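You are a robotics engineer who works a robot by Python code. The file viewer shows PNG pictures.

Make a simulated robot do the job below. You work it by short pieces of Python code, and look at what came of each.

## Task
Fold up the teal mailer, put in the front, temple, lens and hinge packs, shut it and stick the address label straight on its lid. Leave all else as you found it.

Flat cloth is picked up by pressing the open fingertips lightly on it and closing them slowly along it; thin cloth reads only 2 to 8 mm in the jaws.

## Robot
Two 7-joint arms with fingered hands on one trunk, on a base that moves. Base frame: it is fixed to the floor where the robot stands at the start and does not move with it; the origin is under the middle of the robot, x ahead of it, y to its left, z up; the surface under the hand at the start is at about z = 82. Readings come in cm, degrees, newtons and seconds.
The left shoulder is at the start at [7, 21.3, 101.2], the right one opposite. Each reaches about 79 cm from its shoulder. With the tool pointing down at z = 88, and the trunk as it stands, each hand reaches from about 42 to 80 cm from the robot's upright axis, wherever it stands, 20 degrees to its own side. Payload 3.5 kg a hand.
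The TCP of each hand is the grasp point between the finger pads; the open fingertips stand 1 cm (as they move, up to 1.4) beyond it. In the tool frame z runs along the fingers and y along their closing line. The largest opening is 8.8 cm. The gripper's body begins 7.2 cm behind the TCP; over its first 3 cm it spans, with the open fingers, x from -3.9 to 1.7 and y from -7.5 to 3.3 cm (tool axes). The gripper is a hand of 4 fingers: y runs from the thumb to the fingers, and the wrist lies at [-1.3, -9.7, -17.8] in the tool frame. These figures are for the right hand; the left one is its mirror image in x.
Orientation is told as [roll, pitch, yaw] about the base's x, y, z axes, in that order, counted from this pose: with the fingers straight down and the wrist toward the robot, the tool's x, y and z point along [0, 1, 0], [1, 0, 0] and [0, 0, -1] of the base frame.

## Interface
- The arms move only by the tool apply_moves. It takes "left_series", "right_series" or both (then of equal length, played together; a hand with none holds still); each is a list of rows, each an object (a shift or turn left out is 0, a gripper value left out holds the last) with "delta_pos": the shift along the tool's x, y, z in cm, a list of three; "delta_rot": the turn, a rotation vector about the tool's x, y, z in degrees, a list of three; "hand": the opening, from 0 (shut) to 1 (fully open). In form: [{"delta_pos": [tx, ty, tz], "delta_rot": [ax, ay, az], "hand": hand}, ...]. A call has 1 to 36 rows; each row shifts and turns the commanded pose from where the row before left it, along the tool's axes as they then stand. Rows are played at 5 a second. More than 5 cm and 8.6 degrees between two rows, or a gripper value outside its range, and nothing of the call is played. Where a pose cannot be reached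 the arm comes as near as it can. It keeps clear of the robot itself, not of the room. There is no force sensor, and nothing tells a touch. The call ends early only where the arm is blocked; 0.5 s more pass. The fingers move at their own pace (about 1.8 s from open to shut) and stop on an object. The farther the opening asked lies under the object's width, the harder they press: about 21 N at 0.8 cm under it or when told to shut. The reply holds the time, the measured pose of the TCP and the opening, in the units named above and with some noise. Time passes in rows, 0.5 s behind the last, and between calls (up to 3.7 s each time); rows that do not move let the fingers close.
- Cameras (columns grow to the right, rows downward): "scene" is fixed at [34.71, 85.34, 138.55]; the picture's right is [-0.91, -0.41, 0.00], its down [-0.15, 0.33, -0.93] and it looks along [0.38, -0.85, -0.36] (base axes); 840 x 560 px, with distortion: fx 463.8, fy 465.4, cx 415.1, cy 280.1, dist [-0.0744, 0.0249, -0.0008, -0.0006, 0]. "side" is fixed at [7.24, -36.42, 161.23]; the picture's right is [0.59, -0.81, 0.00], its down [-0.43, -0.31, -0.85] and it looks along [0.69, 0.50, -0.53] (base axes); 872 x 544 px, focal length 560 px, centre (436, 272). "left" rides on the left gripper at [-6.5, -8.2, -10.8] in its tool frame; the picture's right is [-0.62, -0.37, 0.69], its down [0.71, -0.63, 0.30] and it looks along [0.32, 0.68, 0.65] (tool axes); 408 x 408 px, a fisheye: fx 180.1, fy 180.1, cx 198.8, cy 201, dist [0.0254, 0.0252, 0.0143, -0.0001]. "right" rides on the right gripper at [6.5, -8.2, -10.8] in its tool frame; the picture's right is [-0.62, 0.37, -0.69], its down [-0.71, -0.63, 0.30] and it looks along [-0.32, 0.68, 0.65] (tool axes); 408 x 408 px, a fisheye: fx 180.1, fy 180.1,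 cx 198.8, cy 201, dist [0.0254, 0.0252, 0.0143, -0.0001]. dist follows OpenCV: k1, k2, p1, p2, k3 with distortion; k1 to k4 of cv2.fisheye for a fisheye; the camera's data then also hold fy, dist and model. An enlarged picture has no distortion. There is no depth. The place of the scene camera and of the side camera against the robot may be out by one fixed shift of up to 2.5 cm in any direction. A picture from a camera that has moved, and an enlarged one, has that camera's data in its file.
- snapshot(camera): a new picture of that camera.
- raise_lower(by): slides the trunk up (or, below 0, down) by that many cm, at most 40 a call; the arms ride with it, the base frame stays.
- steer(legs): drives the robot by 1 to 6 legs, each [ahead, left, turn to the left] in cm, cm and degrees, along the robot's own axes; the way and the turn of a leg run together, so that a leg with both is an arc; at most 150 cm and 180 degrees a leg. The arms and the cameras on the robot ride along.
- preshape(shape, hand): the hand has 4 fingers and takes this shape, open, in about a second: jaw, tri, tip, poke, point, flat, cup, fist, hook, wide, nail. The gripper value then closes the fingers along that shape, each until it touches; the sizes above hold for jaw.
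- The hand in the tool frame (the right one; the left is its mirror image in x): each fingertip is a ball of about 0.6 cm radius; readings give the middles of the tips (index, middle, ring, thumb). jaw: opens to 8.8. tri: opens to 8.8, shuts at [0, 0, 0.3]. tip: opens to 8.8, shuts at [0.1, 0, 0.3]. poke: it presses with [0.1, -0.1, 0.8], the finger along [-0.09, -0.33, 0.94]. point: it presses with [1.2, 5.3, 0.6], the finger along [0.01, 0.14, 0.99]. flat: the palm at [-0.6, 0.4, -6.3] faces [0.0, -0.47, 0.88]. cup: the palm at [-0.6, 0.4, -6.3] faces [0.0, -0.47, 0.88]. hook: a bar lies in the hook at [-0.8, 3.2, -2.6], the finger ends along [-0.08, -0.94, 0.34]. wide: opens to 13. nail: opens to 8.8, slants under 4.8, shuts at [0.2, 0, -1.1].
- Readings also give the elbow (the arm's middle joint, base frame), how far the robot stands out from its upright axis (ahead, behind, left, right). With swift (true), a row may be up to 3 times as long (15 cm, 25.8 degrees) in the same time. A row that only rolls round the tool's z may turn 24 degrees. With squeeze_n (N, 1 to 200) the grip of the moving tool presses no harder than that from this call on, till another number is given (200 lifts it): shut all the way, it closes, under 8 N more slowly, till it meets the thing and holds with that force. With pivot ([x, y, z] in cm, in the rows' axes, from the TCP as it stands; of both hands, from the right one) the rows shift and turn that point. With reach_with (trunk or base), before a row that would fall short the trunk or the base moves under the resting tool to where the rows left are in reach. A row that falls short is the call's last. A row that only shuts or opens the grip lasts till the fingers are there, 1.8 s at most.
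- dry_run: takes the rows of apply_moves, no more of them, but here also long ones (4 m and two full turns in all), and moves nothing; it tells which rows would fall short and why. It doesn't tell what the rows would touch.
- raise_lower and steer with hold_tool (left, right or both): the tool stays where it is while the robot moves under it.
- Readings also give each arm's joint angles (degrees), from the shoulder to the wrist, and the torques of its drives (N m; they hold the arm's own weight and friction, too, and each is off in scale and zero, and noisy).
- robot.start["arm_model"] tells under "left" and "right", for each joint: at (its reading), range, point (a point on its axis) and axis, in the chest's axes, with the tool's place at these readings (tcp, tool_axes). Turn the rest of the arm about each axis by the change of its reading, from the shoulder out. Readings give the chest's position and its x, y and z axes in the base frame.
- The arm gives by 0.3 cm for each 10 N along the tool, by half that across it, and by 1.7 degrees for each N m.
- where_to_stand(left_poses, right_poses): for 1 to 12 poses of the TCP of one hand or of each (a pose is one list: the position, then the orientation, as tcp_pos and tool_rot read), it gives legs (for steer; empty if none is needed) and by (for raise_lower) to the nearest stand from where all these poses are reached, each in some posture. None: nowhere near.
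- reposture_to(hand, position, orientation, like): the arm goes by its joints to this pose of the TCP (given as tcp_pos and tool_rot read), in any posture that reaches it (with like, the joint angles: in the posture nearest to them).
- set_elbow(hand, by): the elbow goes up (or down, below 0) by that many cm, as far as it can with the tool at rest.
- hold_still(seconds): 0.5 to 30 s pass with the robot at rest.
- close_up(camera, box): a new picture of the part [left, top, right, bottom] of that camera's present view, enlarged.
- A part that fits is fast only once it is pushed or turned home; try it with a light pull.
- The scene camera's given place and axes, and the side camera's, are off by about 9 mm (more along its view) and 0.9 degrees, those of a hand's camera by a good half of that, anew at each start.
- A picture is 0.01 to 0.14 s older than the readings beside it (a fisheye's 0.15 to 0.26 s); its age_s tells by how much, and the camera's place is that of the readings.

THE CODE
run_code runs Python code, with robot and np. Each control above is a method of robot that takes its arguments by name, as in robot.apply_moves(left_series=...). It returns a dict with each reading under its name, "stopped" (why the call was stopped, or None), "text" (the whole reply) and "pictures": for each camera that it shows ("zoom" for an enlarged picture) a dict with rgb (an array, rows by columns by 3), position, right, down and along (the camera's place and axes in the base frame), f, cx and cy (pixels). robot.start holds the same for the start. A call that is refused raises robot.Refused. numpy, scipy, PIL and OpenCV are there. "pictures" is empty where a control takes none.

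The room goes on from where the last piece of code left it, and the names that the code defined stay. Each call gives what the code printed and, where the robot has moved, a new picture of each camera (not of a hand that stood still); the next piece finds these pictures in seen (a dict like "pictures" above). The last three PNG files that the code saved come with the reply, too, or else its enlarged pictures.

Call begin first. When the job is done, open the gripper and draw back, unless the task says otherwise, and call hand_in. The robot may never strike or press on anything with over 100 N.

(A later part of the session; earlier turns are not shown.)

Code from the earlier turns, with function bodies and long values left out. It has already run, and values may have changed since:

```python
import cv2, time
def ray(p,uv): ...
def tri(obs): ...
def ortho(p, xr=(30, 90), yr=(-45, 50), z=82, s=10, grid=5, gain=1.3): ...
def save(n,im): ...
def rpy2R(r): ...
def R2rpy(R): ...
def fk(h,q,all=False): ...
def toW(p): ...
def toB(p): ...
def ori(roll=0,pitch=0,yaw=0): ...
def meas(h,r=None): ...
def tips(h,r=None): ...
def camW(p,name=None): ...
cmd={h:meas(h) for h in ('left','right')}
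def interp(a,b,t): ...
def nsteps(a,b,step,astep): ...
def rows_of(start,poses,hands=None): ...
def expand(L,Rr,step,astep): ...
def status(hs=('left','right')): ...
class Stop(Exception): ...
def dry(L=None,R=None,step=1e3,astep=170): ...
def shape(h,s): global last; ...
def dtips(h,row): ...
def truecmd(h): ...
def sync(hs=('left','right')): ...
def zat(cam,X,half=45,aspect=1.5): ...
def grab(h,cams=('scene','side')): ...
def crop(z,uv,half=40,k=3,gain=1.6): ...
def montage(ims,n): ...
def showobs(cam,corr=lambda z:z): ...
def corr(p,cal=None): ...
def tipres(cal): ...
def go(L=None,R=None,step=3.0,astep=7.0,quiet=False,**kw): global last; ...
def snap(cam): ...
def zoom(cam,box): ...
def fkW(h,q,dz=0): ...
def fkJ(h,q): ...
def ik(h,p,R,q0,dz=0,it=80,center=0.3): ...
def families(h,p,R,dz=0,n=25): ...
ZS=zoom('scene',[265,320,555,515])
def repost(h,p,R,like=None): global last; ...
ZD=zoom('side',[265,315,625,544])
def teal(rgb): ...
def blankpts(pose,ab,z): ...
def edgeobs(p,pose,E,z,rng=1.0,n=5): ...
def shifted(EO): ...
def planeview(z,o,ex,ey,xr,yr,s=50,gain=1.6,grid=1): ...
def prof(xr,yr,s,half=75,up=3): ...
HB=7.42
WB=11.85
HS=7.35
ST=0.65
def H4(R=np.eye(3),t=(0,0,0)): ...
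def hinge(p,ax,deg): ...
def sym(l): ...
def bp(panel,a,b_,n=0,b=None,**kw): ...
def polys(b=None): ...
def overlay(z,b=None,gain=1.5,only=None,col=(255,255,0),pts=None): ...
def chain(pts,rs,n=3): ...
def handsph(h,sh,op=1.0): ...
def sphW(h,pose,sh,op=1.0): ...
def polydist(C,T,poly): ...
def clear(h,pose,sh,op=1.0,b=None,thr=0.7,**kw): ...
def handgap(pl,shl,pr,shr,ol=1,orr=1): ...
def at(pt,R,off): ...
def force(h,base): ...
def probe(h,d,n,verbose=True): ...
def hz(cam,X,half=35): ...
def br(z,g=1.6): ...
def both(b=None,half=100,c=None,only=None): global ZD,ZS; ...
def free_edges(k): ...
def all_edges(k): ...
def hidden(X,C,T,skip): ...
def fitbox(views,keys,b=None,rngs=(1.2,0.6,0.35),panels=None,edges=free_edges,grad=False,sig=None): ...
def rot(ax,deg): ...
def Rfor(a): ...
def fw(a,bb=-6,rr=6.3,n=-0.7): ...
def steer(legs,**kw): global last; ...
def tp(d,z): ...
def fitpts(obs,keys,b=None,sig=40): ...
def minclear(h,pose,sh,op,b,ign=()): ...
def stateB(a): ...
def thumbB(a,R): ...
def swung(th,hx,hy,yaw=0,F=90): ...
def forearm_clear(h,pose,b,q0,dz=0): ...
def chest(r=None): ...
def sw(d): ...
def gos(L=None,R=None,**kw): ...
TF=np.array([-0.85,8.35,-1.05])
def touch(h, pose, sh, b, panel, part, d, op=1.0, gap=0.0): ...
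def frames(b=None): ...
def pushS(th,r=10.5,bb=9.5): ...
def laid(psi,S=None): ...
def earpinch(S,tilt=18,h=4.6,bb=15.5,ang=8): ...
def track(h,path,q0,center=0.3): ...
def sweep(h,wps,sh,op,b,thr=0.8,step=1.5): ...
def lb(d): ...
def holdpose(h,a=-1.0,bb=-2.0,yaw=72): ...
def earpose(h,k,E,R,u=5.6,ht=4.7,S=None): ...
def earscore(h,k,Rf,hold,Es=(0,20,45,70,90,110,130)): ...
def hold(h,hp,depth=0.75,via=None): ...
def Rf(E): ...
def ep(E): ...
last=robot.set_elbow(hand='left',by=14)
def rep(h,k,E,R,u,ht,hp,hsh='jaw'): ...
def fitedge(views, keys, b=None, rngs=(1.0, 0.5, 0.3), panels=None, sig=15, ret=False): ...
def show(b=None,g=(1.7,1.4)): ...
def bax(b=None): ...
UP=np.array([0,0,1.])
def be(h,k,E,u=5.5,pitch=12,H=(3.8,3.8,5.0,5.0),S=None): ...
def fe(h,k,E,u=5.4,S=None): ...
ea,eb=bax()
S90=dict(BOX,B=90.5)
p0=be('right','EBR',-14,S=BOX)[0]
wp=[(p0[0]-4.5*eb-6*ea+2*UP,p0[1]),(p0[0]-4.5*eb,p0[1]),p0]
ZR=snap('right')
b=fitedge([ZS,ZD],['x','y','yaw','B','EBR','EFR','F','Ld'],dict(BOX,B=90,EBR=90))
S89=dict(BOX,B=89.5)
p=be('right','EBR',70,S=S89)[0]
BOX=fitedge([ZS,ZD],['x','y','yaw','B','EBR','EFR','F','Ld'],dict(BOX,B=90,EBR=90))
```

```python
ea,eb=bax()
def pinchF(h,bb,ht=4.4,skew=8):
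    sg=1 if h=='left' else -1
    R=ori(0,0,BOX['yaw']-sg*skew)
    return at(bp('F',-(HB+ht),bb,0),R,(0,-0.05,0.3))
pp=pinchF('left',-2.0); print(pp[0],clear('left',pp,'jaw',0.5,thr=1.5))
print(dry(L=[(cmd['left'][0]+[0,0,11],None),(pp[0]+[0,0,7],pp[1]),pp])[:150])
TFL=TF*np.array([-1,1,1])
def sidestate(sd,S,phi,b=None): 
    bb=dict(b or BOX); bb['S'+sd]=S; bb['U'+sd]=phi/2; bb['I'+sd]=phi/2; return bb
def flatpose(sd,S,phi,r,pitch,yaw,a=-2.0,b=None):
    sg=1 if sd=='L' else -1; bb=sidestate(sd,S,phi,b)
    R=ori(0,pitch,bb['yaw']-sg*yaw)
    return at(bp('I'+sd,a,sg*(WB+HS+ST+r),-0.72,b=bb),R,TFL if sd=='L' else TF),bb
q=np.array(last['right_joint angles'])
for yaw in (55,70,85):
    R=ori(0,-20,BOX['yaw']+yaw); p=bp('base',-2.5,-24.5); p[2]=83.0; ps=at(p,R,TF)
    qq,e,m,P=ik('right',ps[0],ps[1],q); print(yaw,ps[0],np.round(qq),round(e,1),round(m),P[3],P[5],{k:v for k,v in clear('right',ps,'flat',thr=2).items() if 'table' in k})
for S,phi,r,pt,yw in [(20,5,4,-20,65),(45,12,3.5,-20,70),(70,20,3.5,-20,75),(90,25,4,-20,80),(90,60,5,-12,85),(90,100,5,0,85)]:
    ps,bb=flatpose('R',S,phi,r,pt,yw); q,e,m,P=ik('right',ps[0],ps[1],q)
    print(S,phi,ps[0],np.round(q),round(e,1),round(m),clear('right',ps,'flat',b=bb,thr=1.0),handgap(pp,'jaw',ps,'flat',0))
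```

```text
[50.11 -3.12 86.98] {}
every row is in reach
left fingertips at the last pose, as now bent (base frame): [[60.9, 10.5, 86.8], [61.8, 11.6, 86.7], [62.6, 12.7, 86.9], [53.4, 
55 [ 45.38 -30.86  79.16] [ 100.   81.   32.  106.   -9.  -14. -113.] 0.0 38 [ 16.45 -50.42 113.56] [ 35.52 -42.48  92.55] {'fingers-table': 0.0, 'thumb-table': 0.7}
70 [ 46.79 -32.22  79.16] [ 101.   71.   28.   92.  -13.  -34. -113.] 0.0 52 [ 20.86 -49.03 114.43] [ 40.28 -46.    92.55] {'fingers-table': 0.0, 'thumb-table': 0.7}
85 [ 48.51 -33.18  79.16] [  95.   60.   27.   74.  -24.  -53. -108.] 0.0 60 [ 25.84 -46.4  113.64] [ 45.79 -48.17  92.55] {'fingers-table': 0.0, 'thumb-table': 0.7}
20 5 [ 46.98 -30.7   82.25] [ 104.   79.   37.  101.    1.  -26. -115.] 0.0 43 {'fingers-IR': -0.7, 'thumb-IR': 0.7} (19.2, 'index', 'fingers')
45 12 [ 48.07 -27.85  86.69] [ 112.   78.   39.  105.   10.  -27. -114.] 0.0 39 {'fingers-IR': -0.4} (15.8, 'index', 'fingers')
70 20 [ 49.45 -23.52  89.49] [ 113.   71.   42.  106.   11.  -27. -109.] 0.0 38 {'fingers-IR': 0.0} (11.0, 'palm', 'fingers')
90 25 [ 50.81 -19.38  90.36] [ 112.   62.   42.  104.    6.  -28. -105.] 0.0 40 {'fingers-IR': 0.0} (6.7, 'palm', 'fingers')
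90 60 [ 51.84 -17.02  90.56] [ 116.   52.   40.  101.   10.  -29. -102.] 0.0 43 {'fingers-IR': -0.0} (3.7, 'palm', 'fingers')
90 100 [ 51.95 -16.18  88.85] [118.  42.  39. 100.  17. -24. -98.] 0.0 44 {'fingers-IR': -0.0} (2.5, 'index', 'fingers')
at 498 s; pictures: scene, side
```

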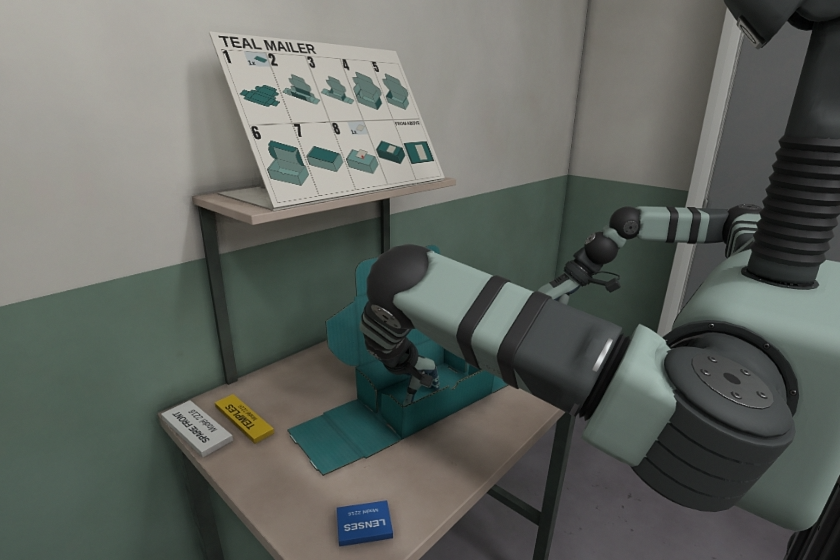

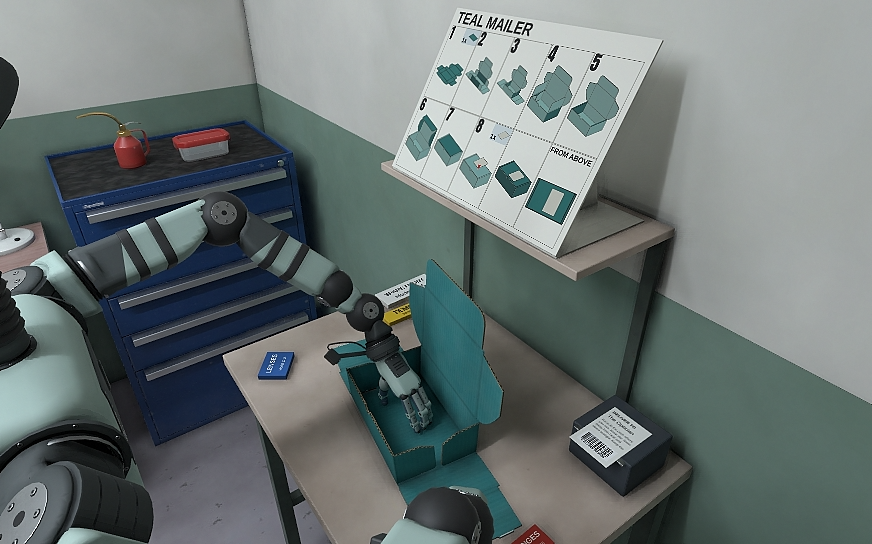

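```python
pl=cmd['left']
wp=[(pl[0]+[0,0,2],pl[1]),(pl[0]+[-0.5,0,11.5],pl[1]),(pp[0]+[0,0,7],pp[1],0.45)]
print(sweep('left',wp[1:],'jaw',1,BOX,thr=1.0))
gos(L=wp,quiet=True)
shape('right','flat')
both(half=90,c=bp('base',-3,-4,3))
BOX=fitedge([ZS,ZD],['x','y','yaw','B','EBR','EFR','F','Ld'],BOX)
pp=pinchF('left',-2.0)
gos(L=[(pp[0],pp[1])],step=2)
go(L=[(None,None,0.2),(None,None,0.0),(None,None,0.0)])
print(last['left_fingertips'])
both(half=90,c=bp('base',-3,-4,3))
BOX=fitedge([ZS,ZD],['x','y','yaw','B','EBR','EFR','F','Ld'],BOX); show()
```

```text
{'index-base': 0.4, 'mid-base': 0.4, 'ring f-base': 0.4, 'thumb-base': 0.5, 'index-table': 0.6, 'mid-table': 0.6, 'ring f-table': 0.6, 'thumb-table': 0.7}
right flat [[1.02, 7.83, -1.77], [-0.92, 8.11, -0.9], [-2.65, 7.29, -1.21], [3.59, 4.72, -3.98]] None
{'x': 58.0, 'y': -2.5, 'yaw': -10.0, 'B': 88.3, 'EBR': 88.6, 'EFR': 90.4, 'F': 86.3, 'Ld': -1.1} F:39/39 EFL:7/7 EBL:19/19 SL:18/18 IL:8/14 WL:19/19 EFR:10/10 EBR:18/18 SR:21/21 IR:24/31 WR:21/21 T:2/2
left pos [50.26 -3.26 86.95] rpy [ -0.1   0.  -18.1] err [ 0.14 -0.15 -0.03] [-0.1   0.03 -0.12] w 3.94 q [120  -4  45 108  37  22  -1]
left pos [50.29 -3.29 86.98] rpy [ -0.1   0.  -18.1] err [ 0.17 -0.18 -0.  ] [-0.1   0.03 -0.12] w 0.06 q [120  -4  45 108  37  22  -1]
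[[-0.36, 0.33, 0.32], [0.8, 0.36, 0.15], [2.26, 0.15, 0.13], [-0.07, -0.64, 0.17]]
{'x': 58.0, 'y': -2.5, 'yaw': -9.7, 'B': 88.2, 'EBR': 89.0, 'EFR': 90.8, 'F': 88.1, 'Ld': -1.3} F:27/29 EFL:11/13 EBL:24/24 SL:8/16 IL:9/20 WL:19/19 EBR:16/16 SR:18/20 IR:17/20 WR:25/25 T:2/2 EFR:6/7
at 509 s; pictures: scene, left, side, a.png, b.png
```

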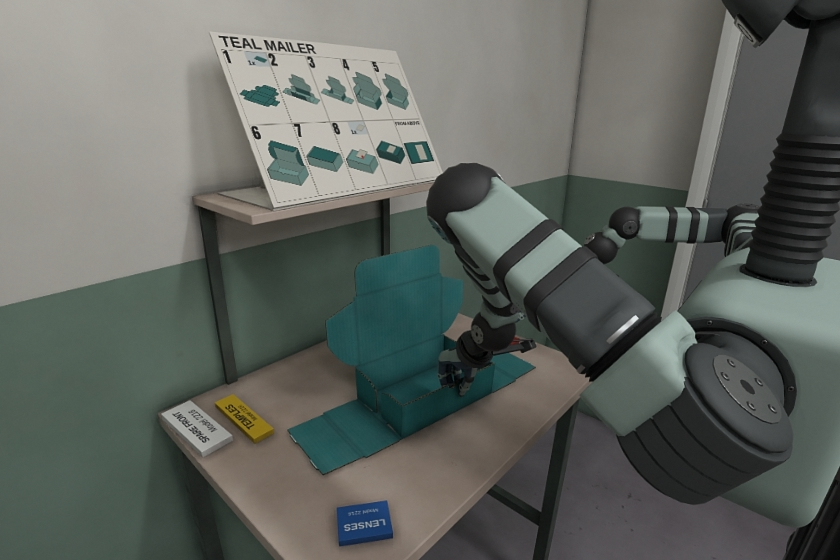

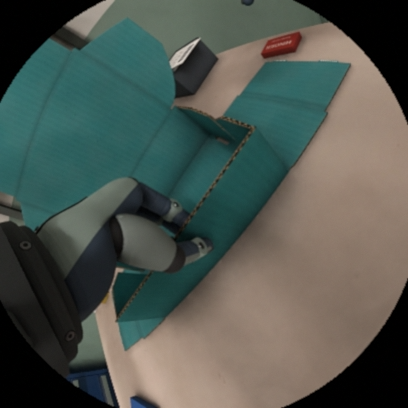

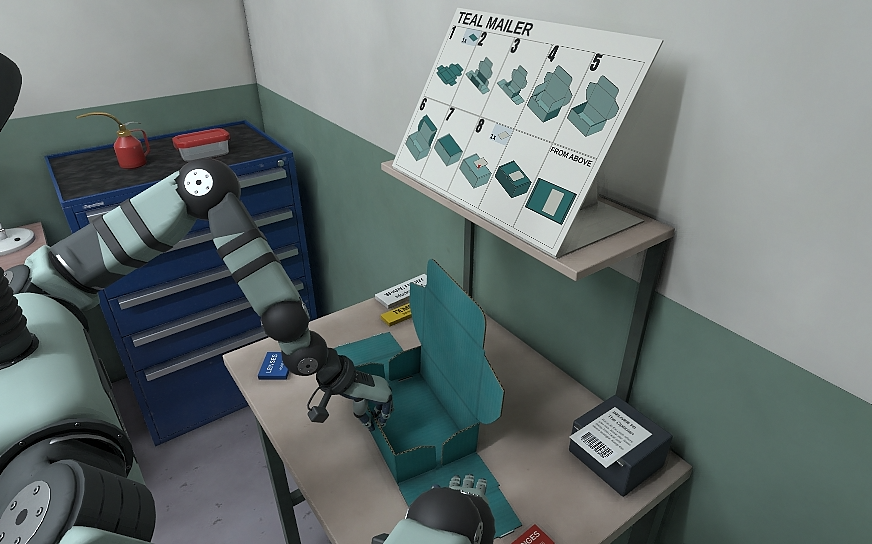

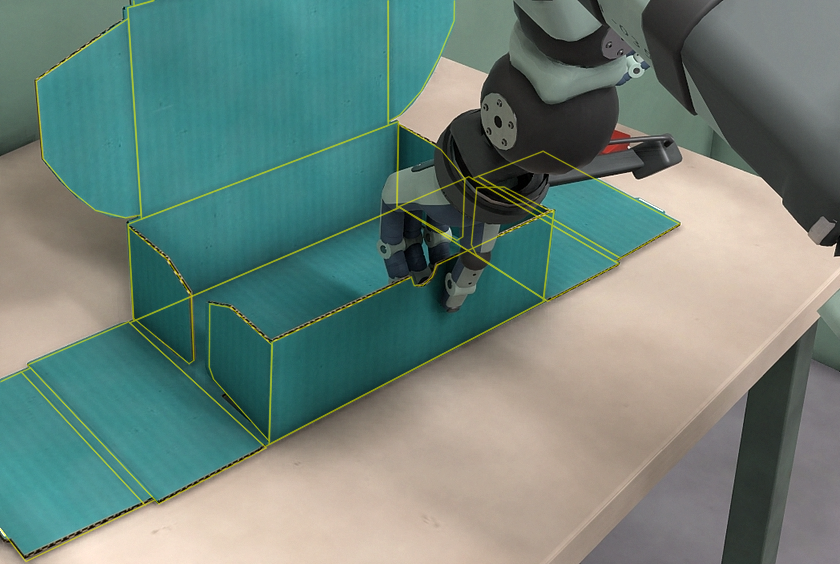

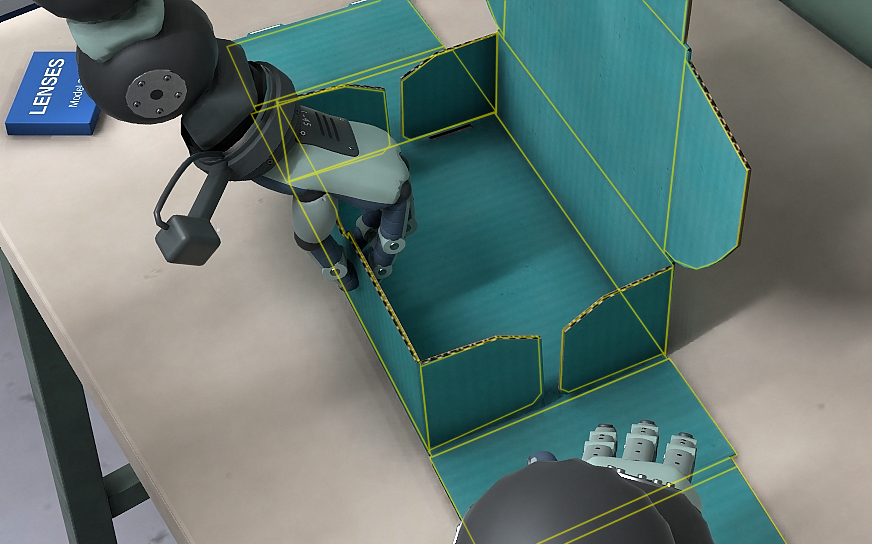

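```python
ea,eb=bax()
Rf=ori(0,-18,BOX['yaw']+65)
def tipat(a,b_,z,R,h='right',b=None):
    p=bp('base',a,b_,0,b=b); p[2]=z; return at(p,R,TF if h=='right' else TFL)
ps=tipat(-3.5,-29.3,85.2,Rf)
C,r,nm=sphW('right',ps,'flat'); low=C[:,2]-r<85.5; print('low parts X max',(C[low,0]+r[low]).max())
gos(R=[(ps[0]+[0,0,5],ps[1]),ps])
P0=cmd['left']; B0=dict(BOX)
def turn(pose,pt,Rm): return (pt+Rm@(pose[0]-pt),Rm@pose[1])
piv=bp('base',HB,WB,-0.09)
def lifted(f,sg=1): return turn(P0,piv,rot(eb,2.0*f)@rot(ea,-9*f*sg))
gos(L=[lifted(f) for f in (0.25,0.5,0.75,1.0)],step=0.5,astep=1.5)
both(half=100,c=bp('base',0,-8,4))
b=fitedge([ZS,ZD],['x','y','z','yaw','tx','ty','B','F','SR','SL','Ld'],dict(BOX,z=BOX['z']+2.1,tx=-9,ty=2,SL=9,SR=-3),rngs=(1.6,0.8,0.4)); show(b)
print([bp('IR',a,-26.9,b=b) for a in (-6.85,0,6.85)])
```

```text
low parts X max 51.26635212038231
right pos [ 44.78 -36.37  81.47] rpy [  0.2 -17.9  55.3] err [ 0.21  0.14 -0.15] [0.03 0.21 0.11] w 0.0 q [ 107   86   38   97   11  -34 -123]
left pos [50.61 -2.23 89.65] rpy [ -9.    0.9 -17.8] err [0.09 0.01 0.04] [0.24 0.14 0.08] w 0.0 q [122   6  46 112  29  18  -6]
{'x': 57.2, 'y': -0.9, 'z': 84.0, 'yaw': -4.0, 'tx': -1.8, 'ty': 10.2, 'B': 89.1, 'F': 86.9, 'SR': -0.1, 'SL': 2.1, 'Ld': -0.9} F:28/29 T:2/3 EFL:3/4 EBL:20/20 SL:22/22 IL:11/11 WL:18/18 EBR:15/15 SR:24/24 IR:41/43 WR:26/26 EFR:3/7
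[array([ 48.77, -27.23,  86.02]), array([ 55.49, -27.7 ,  84.8 ]), array([ 62.22, -28.17,  83.59])]
at 513 s; pictures: scene, right, left, side, a.png, b.png
```

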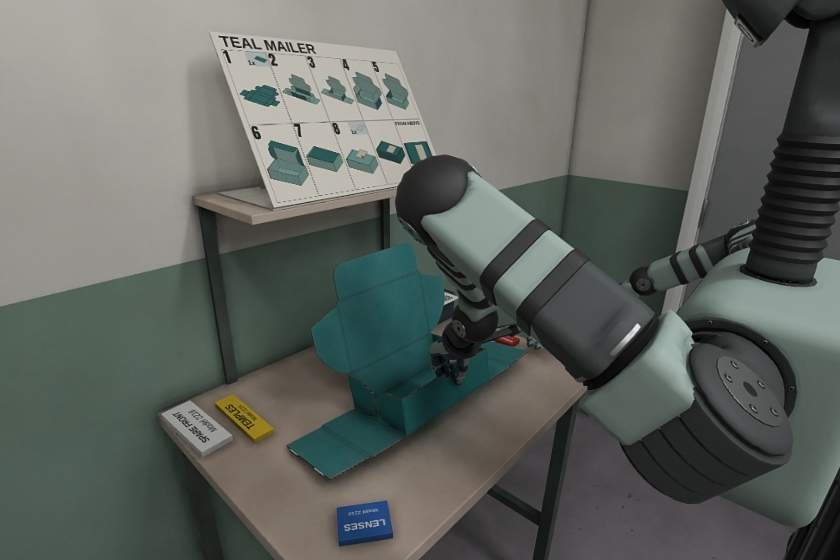

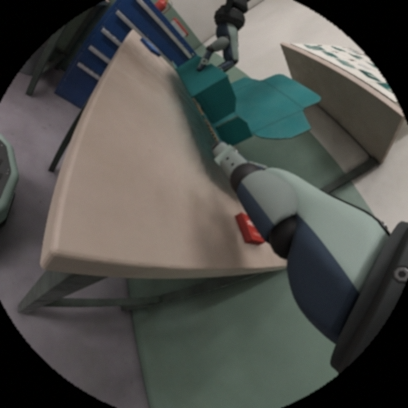

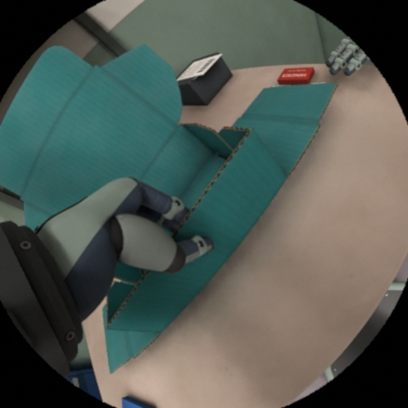

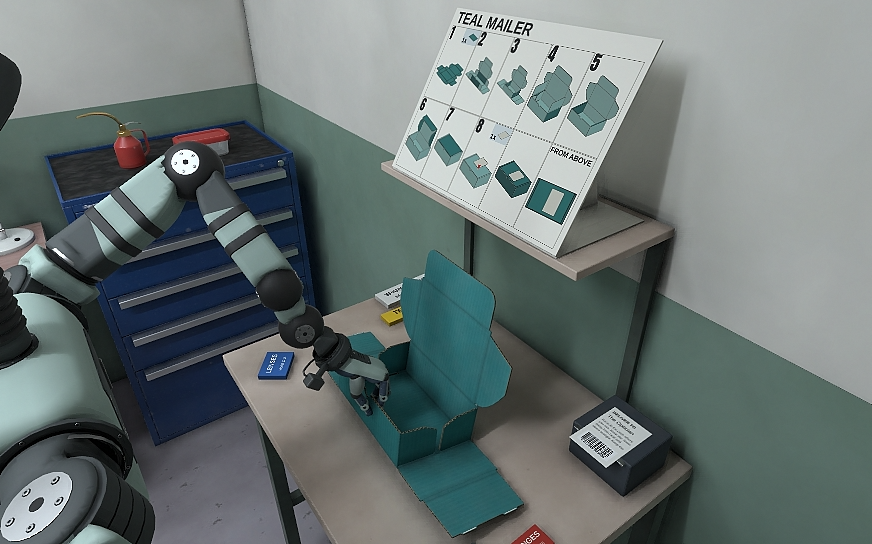

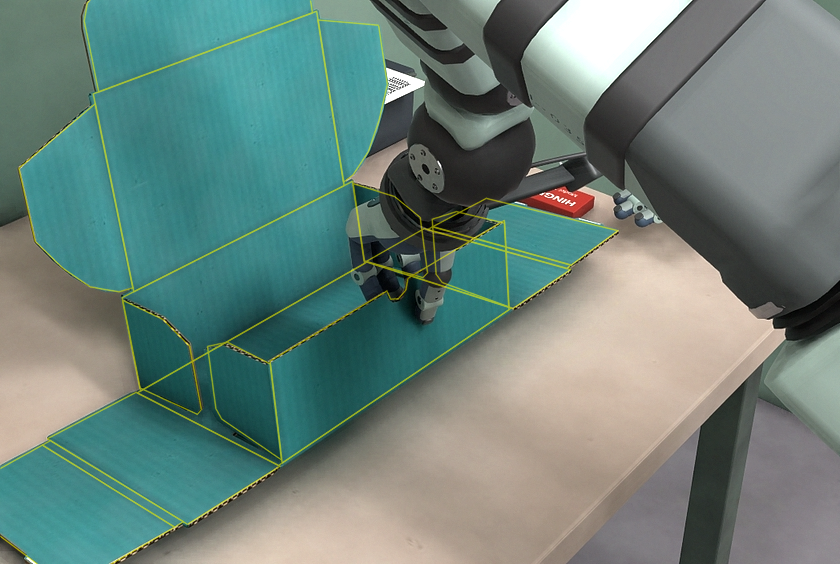

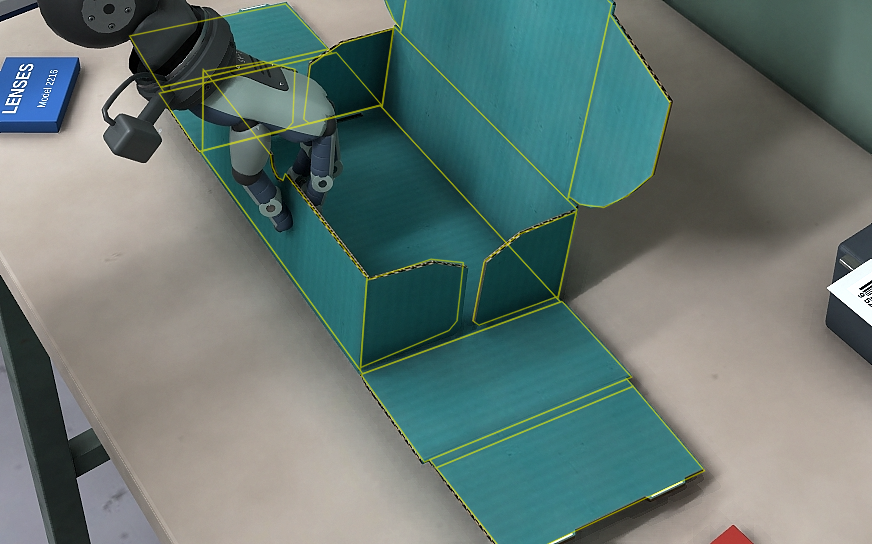

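```python
BL=b
Rf=ori(0,-19,-7+65)
p1=at([50.0,-30.3,83.35],Rf,TF); p2=at([52.8,-23.3,83.35],Rf,TF)
for ps in (p1,p2):
    C,r,nm=sphW('right',ps,'flat'); low=(C[:,2]-r<84.5)&(C[:,1]-r<-30); print((C[low,0]+r[low]).max() if low.any() else None,clear('right',ps,'flat',b=BL,thr=0.8))
gos(R=[p1],step=1.5); print(tips('right'))
gos(R=[p2],step=1.0)
gos(L=[lifted(f) for f in (0.75,0.5,0.25,0.0)],step=0.5,astep=1.5)
both(half=100,c=bp('base',0,-8,4))
b=fitedge([ZS,ZD],['x','y','z','yaw','tx','ty','B','F','SR','UR','IR','SL','Ld'],dict(BOX,SR=10,UR=3,IR=3,yaw=-7),rngs=(1.6,0.8,0.4)); show(b)
```

```text
51.73711902064388 {'fingers-table': 0.4}
46.43618303448602 {'fingers-IR': -0.7, 'fingers-table': 0.4}
right pos [ 45.67 -36.26  79.51] rpy [  0.1 -19.2  58. ] err [ 0.39 -0.01 -0.13] [ 0.22 -0.03  0.03] w 0.0 q [ 100   80   36   91    0  -38 -120]
[[ 48.53 -29.76  84.14]
 [ 50.59 -30.11  83.92]
 [ 51.77 -31.67  84.1 ]
 [ 44.51 -31.85  84.78]]
right pos [ 48.25 -29.08  79.56] rpy [  0.1 -19.1  58. ] err [ 0.17  0.17 -0.08] [0.13 0.03 0.03] w 0.0 q [  96   73   40   98   -4  -26 -115]
left pos [50.24 -3.21 86.96] rpy [  0.4   0.  -17.9] err [ 0.13 -0.1  -0.02] [ 0.38 -0.12  0.08] w 0.0 q [120  -4  45 108  38  21   0]
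{'x': 57.5, 'y': -1.4, 'z': 82.4, 'yaw': -2.9, 'tx': -0.4, 'ty': 0.6, 'B': 88.8, 'F': 90.9, 'SR': 14.5, 'UR': -1.2, 'IR': 11.3, 'SL': 0.9, 'Ld': -0.8} F:23/28 T:7/7 EFL:11/11 EBL:22/22 SL:17/17 IL:20/20 WL:20/20 EBR:17/17 SR:24/24 IR:32/34 WR:26/26 EFR:7/7
at 518 s; pictures: scene, right, left, side, a.png, b.png
```

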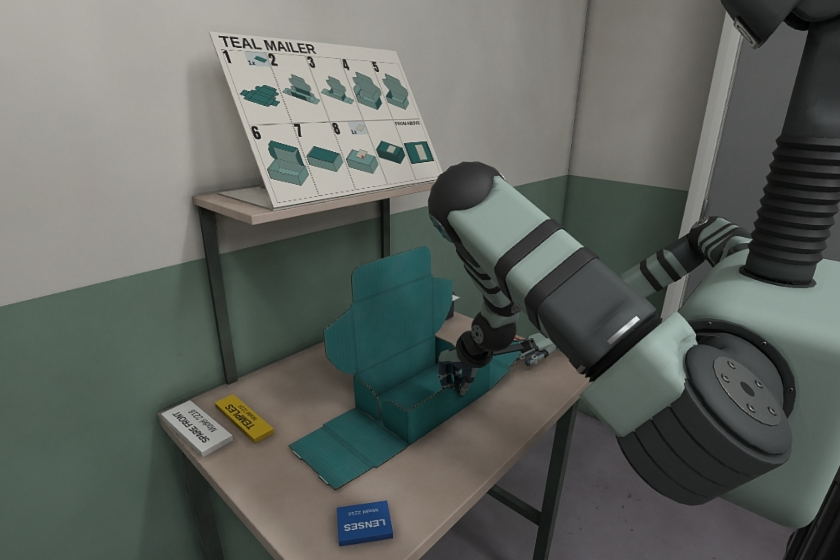

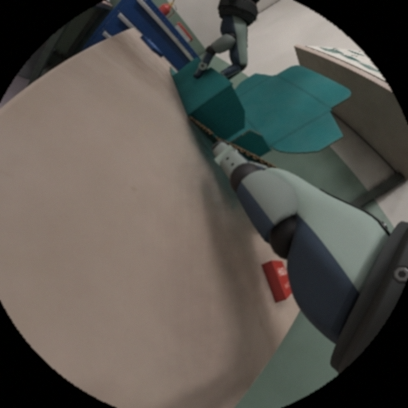

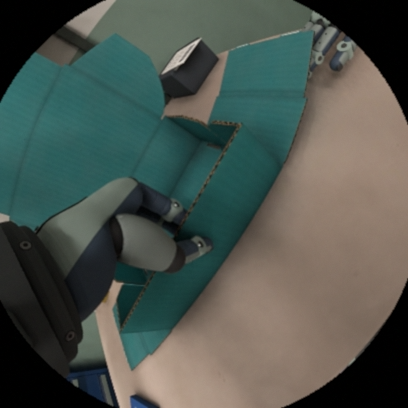

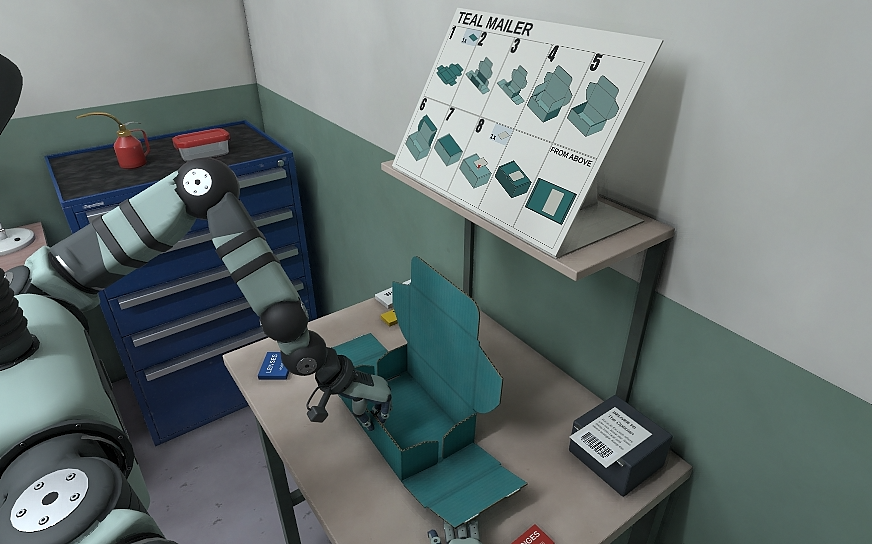

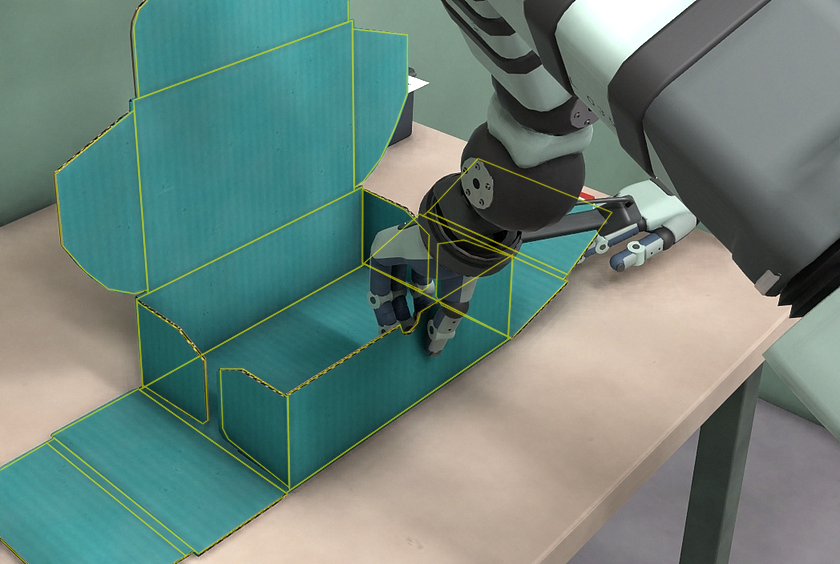

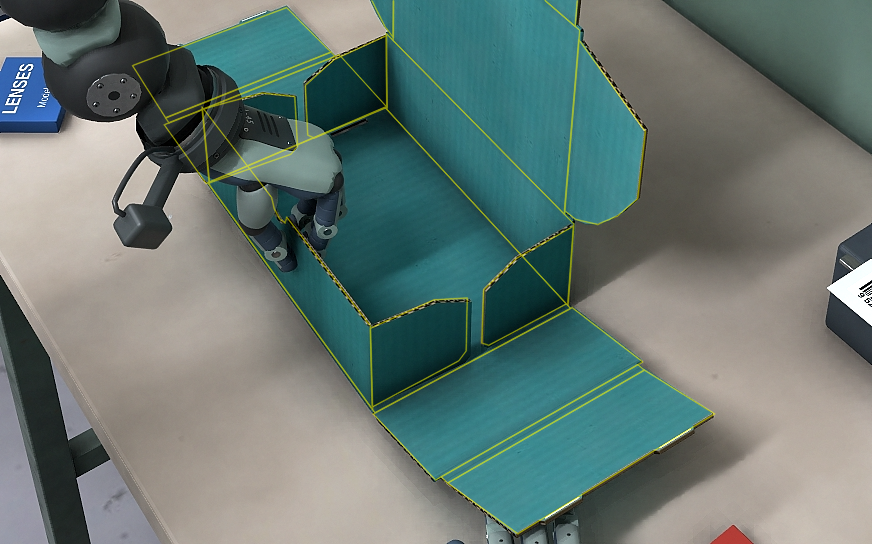

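```python
BOX=dict(b,z=82.29,tx=0,ty=0,SL=0)
go(L=[(None,None,0.45),(None,None,0.45)],quiet=True)
gos(L=[(cmd['left'][0]+[0,0,7.5],None),(None,None,1.0)],quiet=True)
hpL=holdpose('left',a=-1.0,bb=-3.8,yaw=70)
print(sweep('left',[(hpL[0]+[0,0,10],hpL[1]),(hpL[0]+[0,0,2],hpL[1])],'jaw',1,BOX,thr=1.2))
hold('left',hpL,0.85)
both(half=100,c=bp('base',0,-8,4))
BOX=fitedge([ZS,ZD],['x','y','yaw','B','F','SR','UR','IR','Ld','EFR','EBR'],BOX); show()
```

```text
{}
left pos [56.97  2.41 83.15] rpy [  0.4  -1.2 -72.9] err [ 0.31 -0.02  0.95] [-1.03 -0.74 -0.03] w 8.21 q [106  14  34  82  -1 -18 -79]
press [-2.32  1.96 17.94] [83.03 83.04 83.31 82.94]
{'x': 57.7, 'y': -1.1, 'yaw': -3.0, 'B': 89.0, 'F': 91.3, 'SR': 14.7, 'UR': 2.1, 'IR': 11.3, 'Ld': -1.5, 'EFR': 89.9, 'EBR': 89.0} F:40/40 EFL:11/11 EBL:16/16 SL:24/24 IL:6/15 WL:20/20 EBR:12/16 SR:20/20 T:2/2 EFR:7/7 IR:27/28 WR:20/20
at 527 s; pictures: scene, right, left, side, a.png, b.png
```

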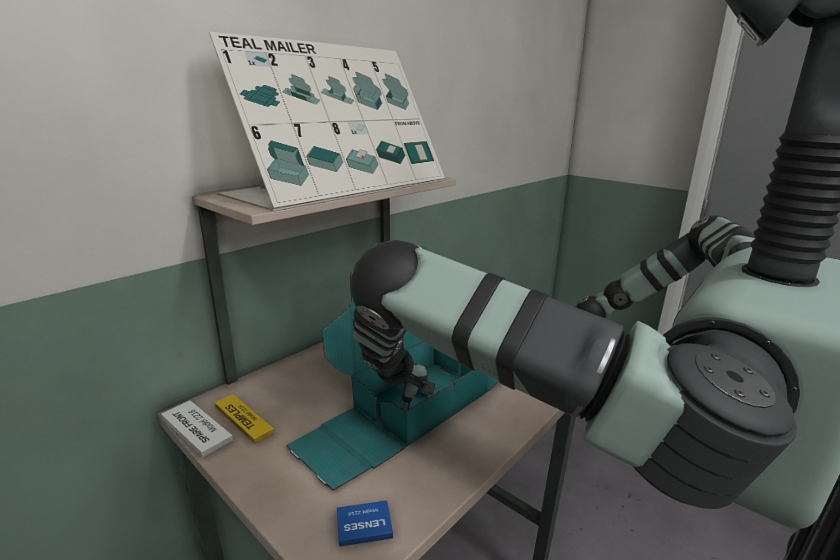

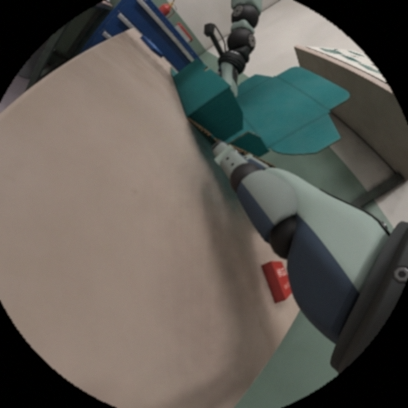

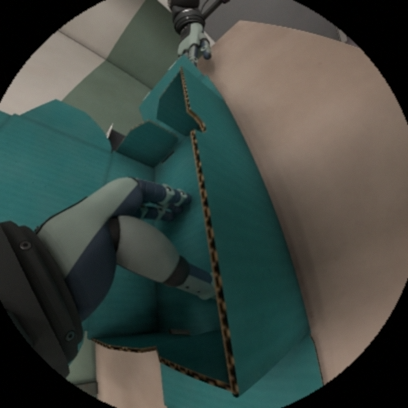

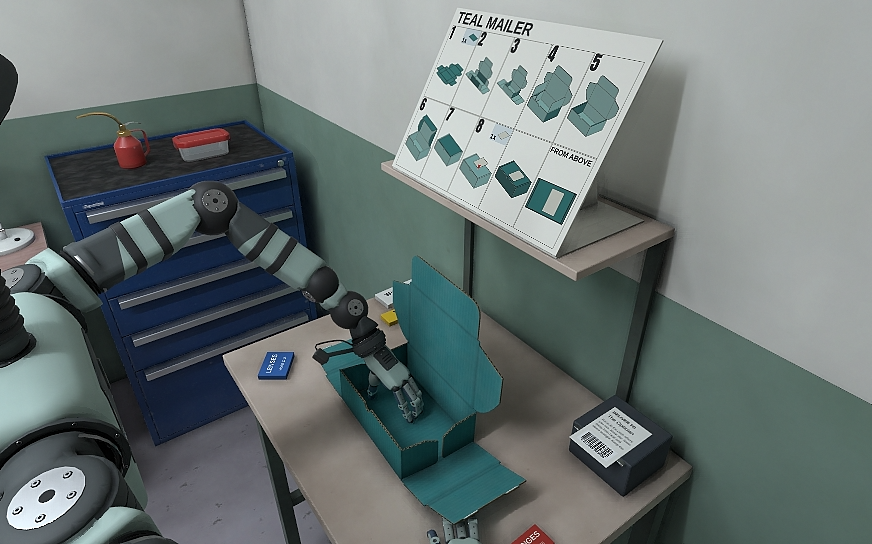

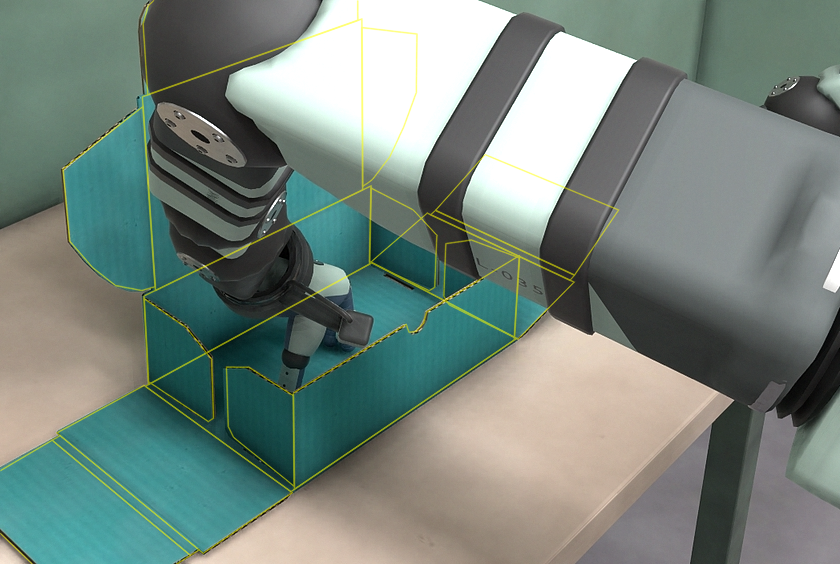

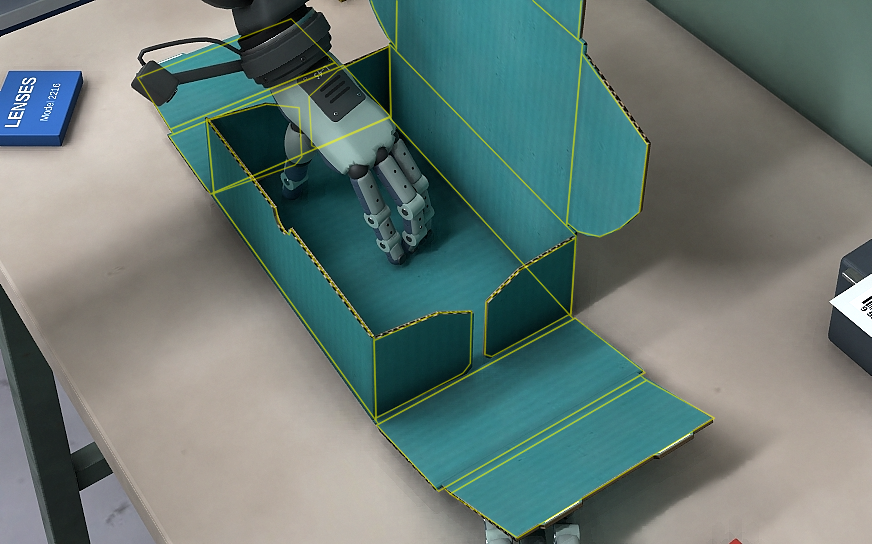

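```python
path=[(22,8,2.0,-19,62,-3.2),(30,12,2.2,-19,64,-2.8),(40,15,2.5,-19,67,-2.4),(50,18,3,-19,70,-2),(60,20,3,-19,72,-2),(70,22,3,-19,75,-2),(80,24,3.3,-19,77,-2)]
wp=[flatpose('R',S,phi,r,pt,yw,a)[0] for S,phi,r,pt,yw,a in path]
print(cmd['right'][0],wp[0][0])
gos(R=wp,step=0.9)
both(half=100,c=bp('base',0,-8,5))
b=fitedge([ZS,ZD],['x','y','yaw','B','F','SR','UR','IR'],sidestate('R',80,24)); show(b)
```

```text
[ 48.08 -29.26  79.64] [ 48.83 -28.31  81.99]
right pos [ 52.18 -20.97  89.52] rpy [  0.1 -19.3  74. ] err [ 0.01  0.06 -0.32] [0.31 0.01 0.01] w 0.01 q [ 109   61   45   97    9  -36 -110]
{'x': 57.7, 'y': -1.1, 'yaw': -3.0, 'B': 88.9, 'F': 91.5, 'SR': 88.7, 'UR': -1.4, 'IR': 8.3} F:39/39 EFL:11/11 EBL:16/16 SL:22/22 IL:9/17 WL:21/21 EBR:4/5 SR:18/20 T:4/4 IR:22/22 WR:20/20
at 533 s; pictures: scene, right, left, side, a.png, b.png
```

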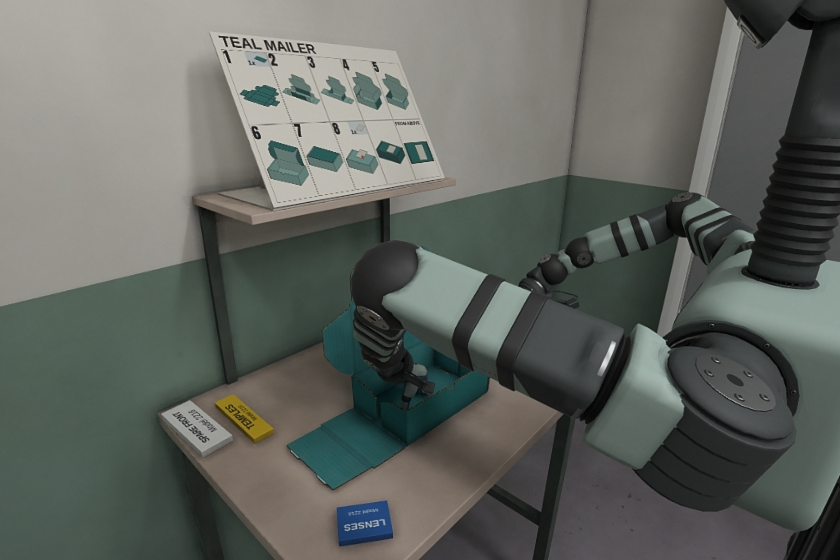

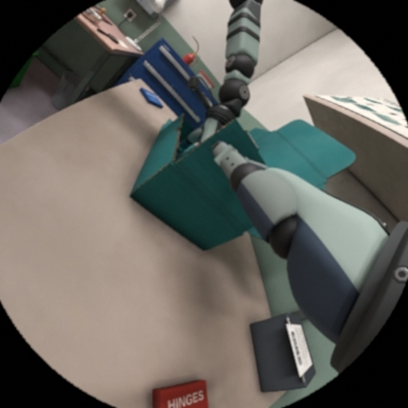

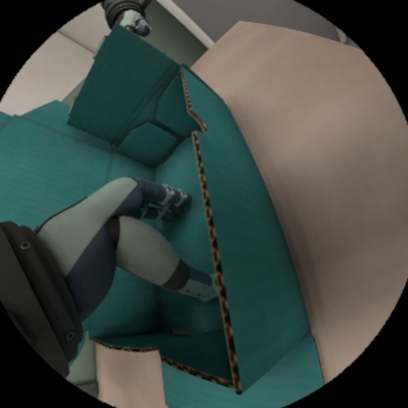

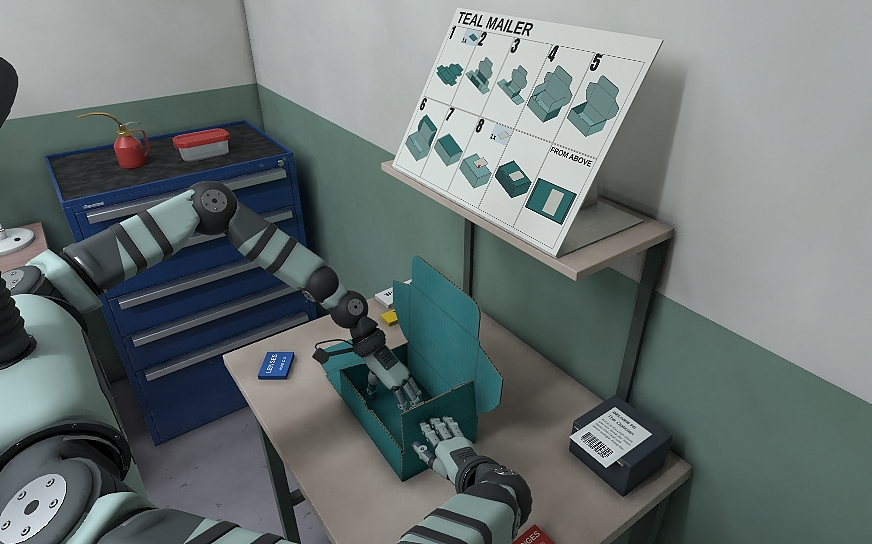

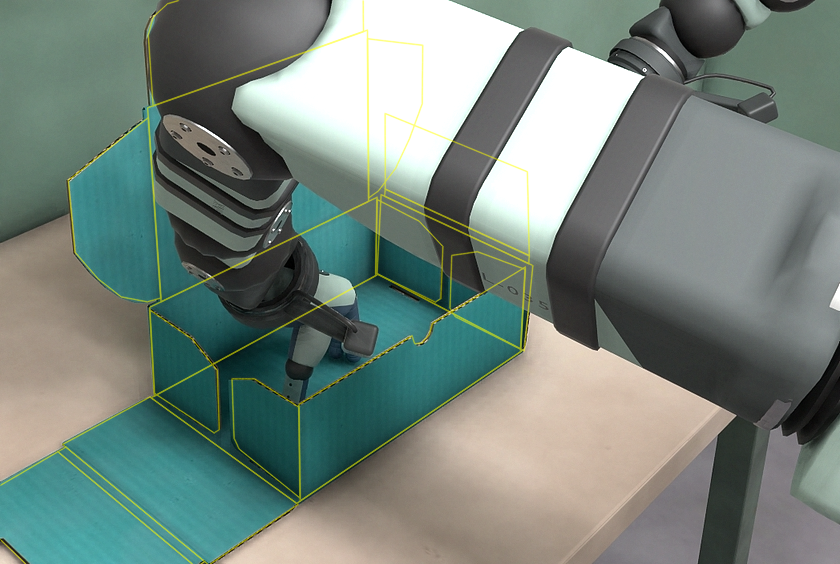

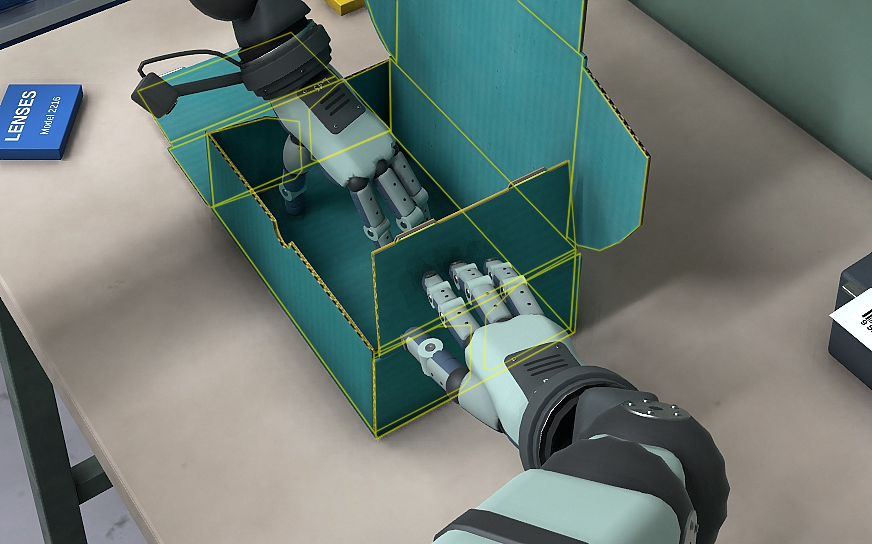

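```python
BOX.update(F=b['F'],B=b['B'])
path=[(90,15,4.0,-19,79),(90,25,4.5,-18,81),(90,37,4.9,-15,83),(90,50,5,-12,85),(90,62,5,-9,85)]
wp=[flatpose('R',S,phi,r,pt,yw,-1.5)[0] for S,phi,r,pt,yw in path]
print([handgap(meas('left'),'jaw',w,'flat') for w in wp[-2:]],clear('right',wp[-1],'flat',b=sidestate('R',90,62),thr=1.2))
gos(R=wp,step=0.7)
both(half=80,c=bp('base',0,-8,5))
b=fitedge([ZS,ZD],['x','y','yaw','B','F','SR','UR','IR'],sidestate('R',90,62)); show(b)
```

```text
[(8.7, 'palm', 'fingers'), (7.7, 'index', 'fingers')] {'fingers-IR': -0.0}
right pos [ 54.11 -16.29  90.73] rpy [-0.1 -9.3 82. ] err [ 0.21  0.08 -0.11] [ 0.28 -0.14 -0.04] w 0.01 q [ 110   46   48   92   18  -36 -108]
{'x': 57.7, 'y': -1.1, 'yaw': -3.0, 'B': 88.8, 'F': 91.5, 'SR': 95.2, 'UR': 24.0, 'IR': 27.1} F:40/40 EFL:11/11 EBL:15/15 SL:13/13 WL:10/10 EBR:2/6 SR:5/5 IL:4/9 IR:7/7 WR:11/11
at 539 s; pictures: scene, right, side, a.png, b.png
```

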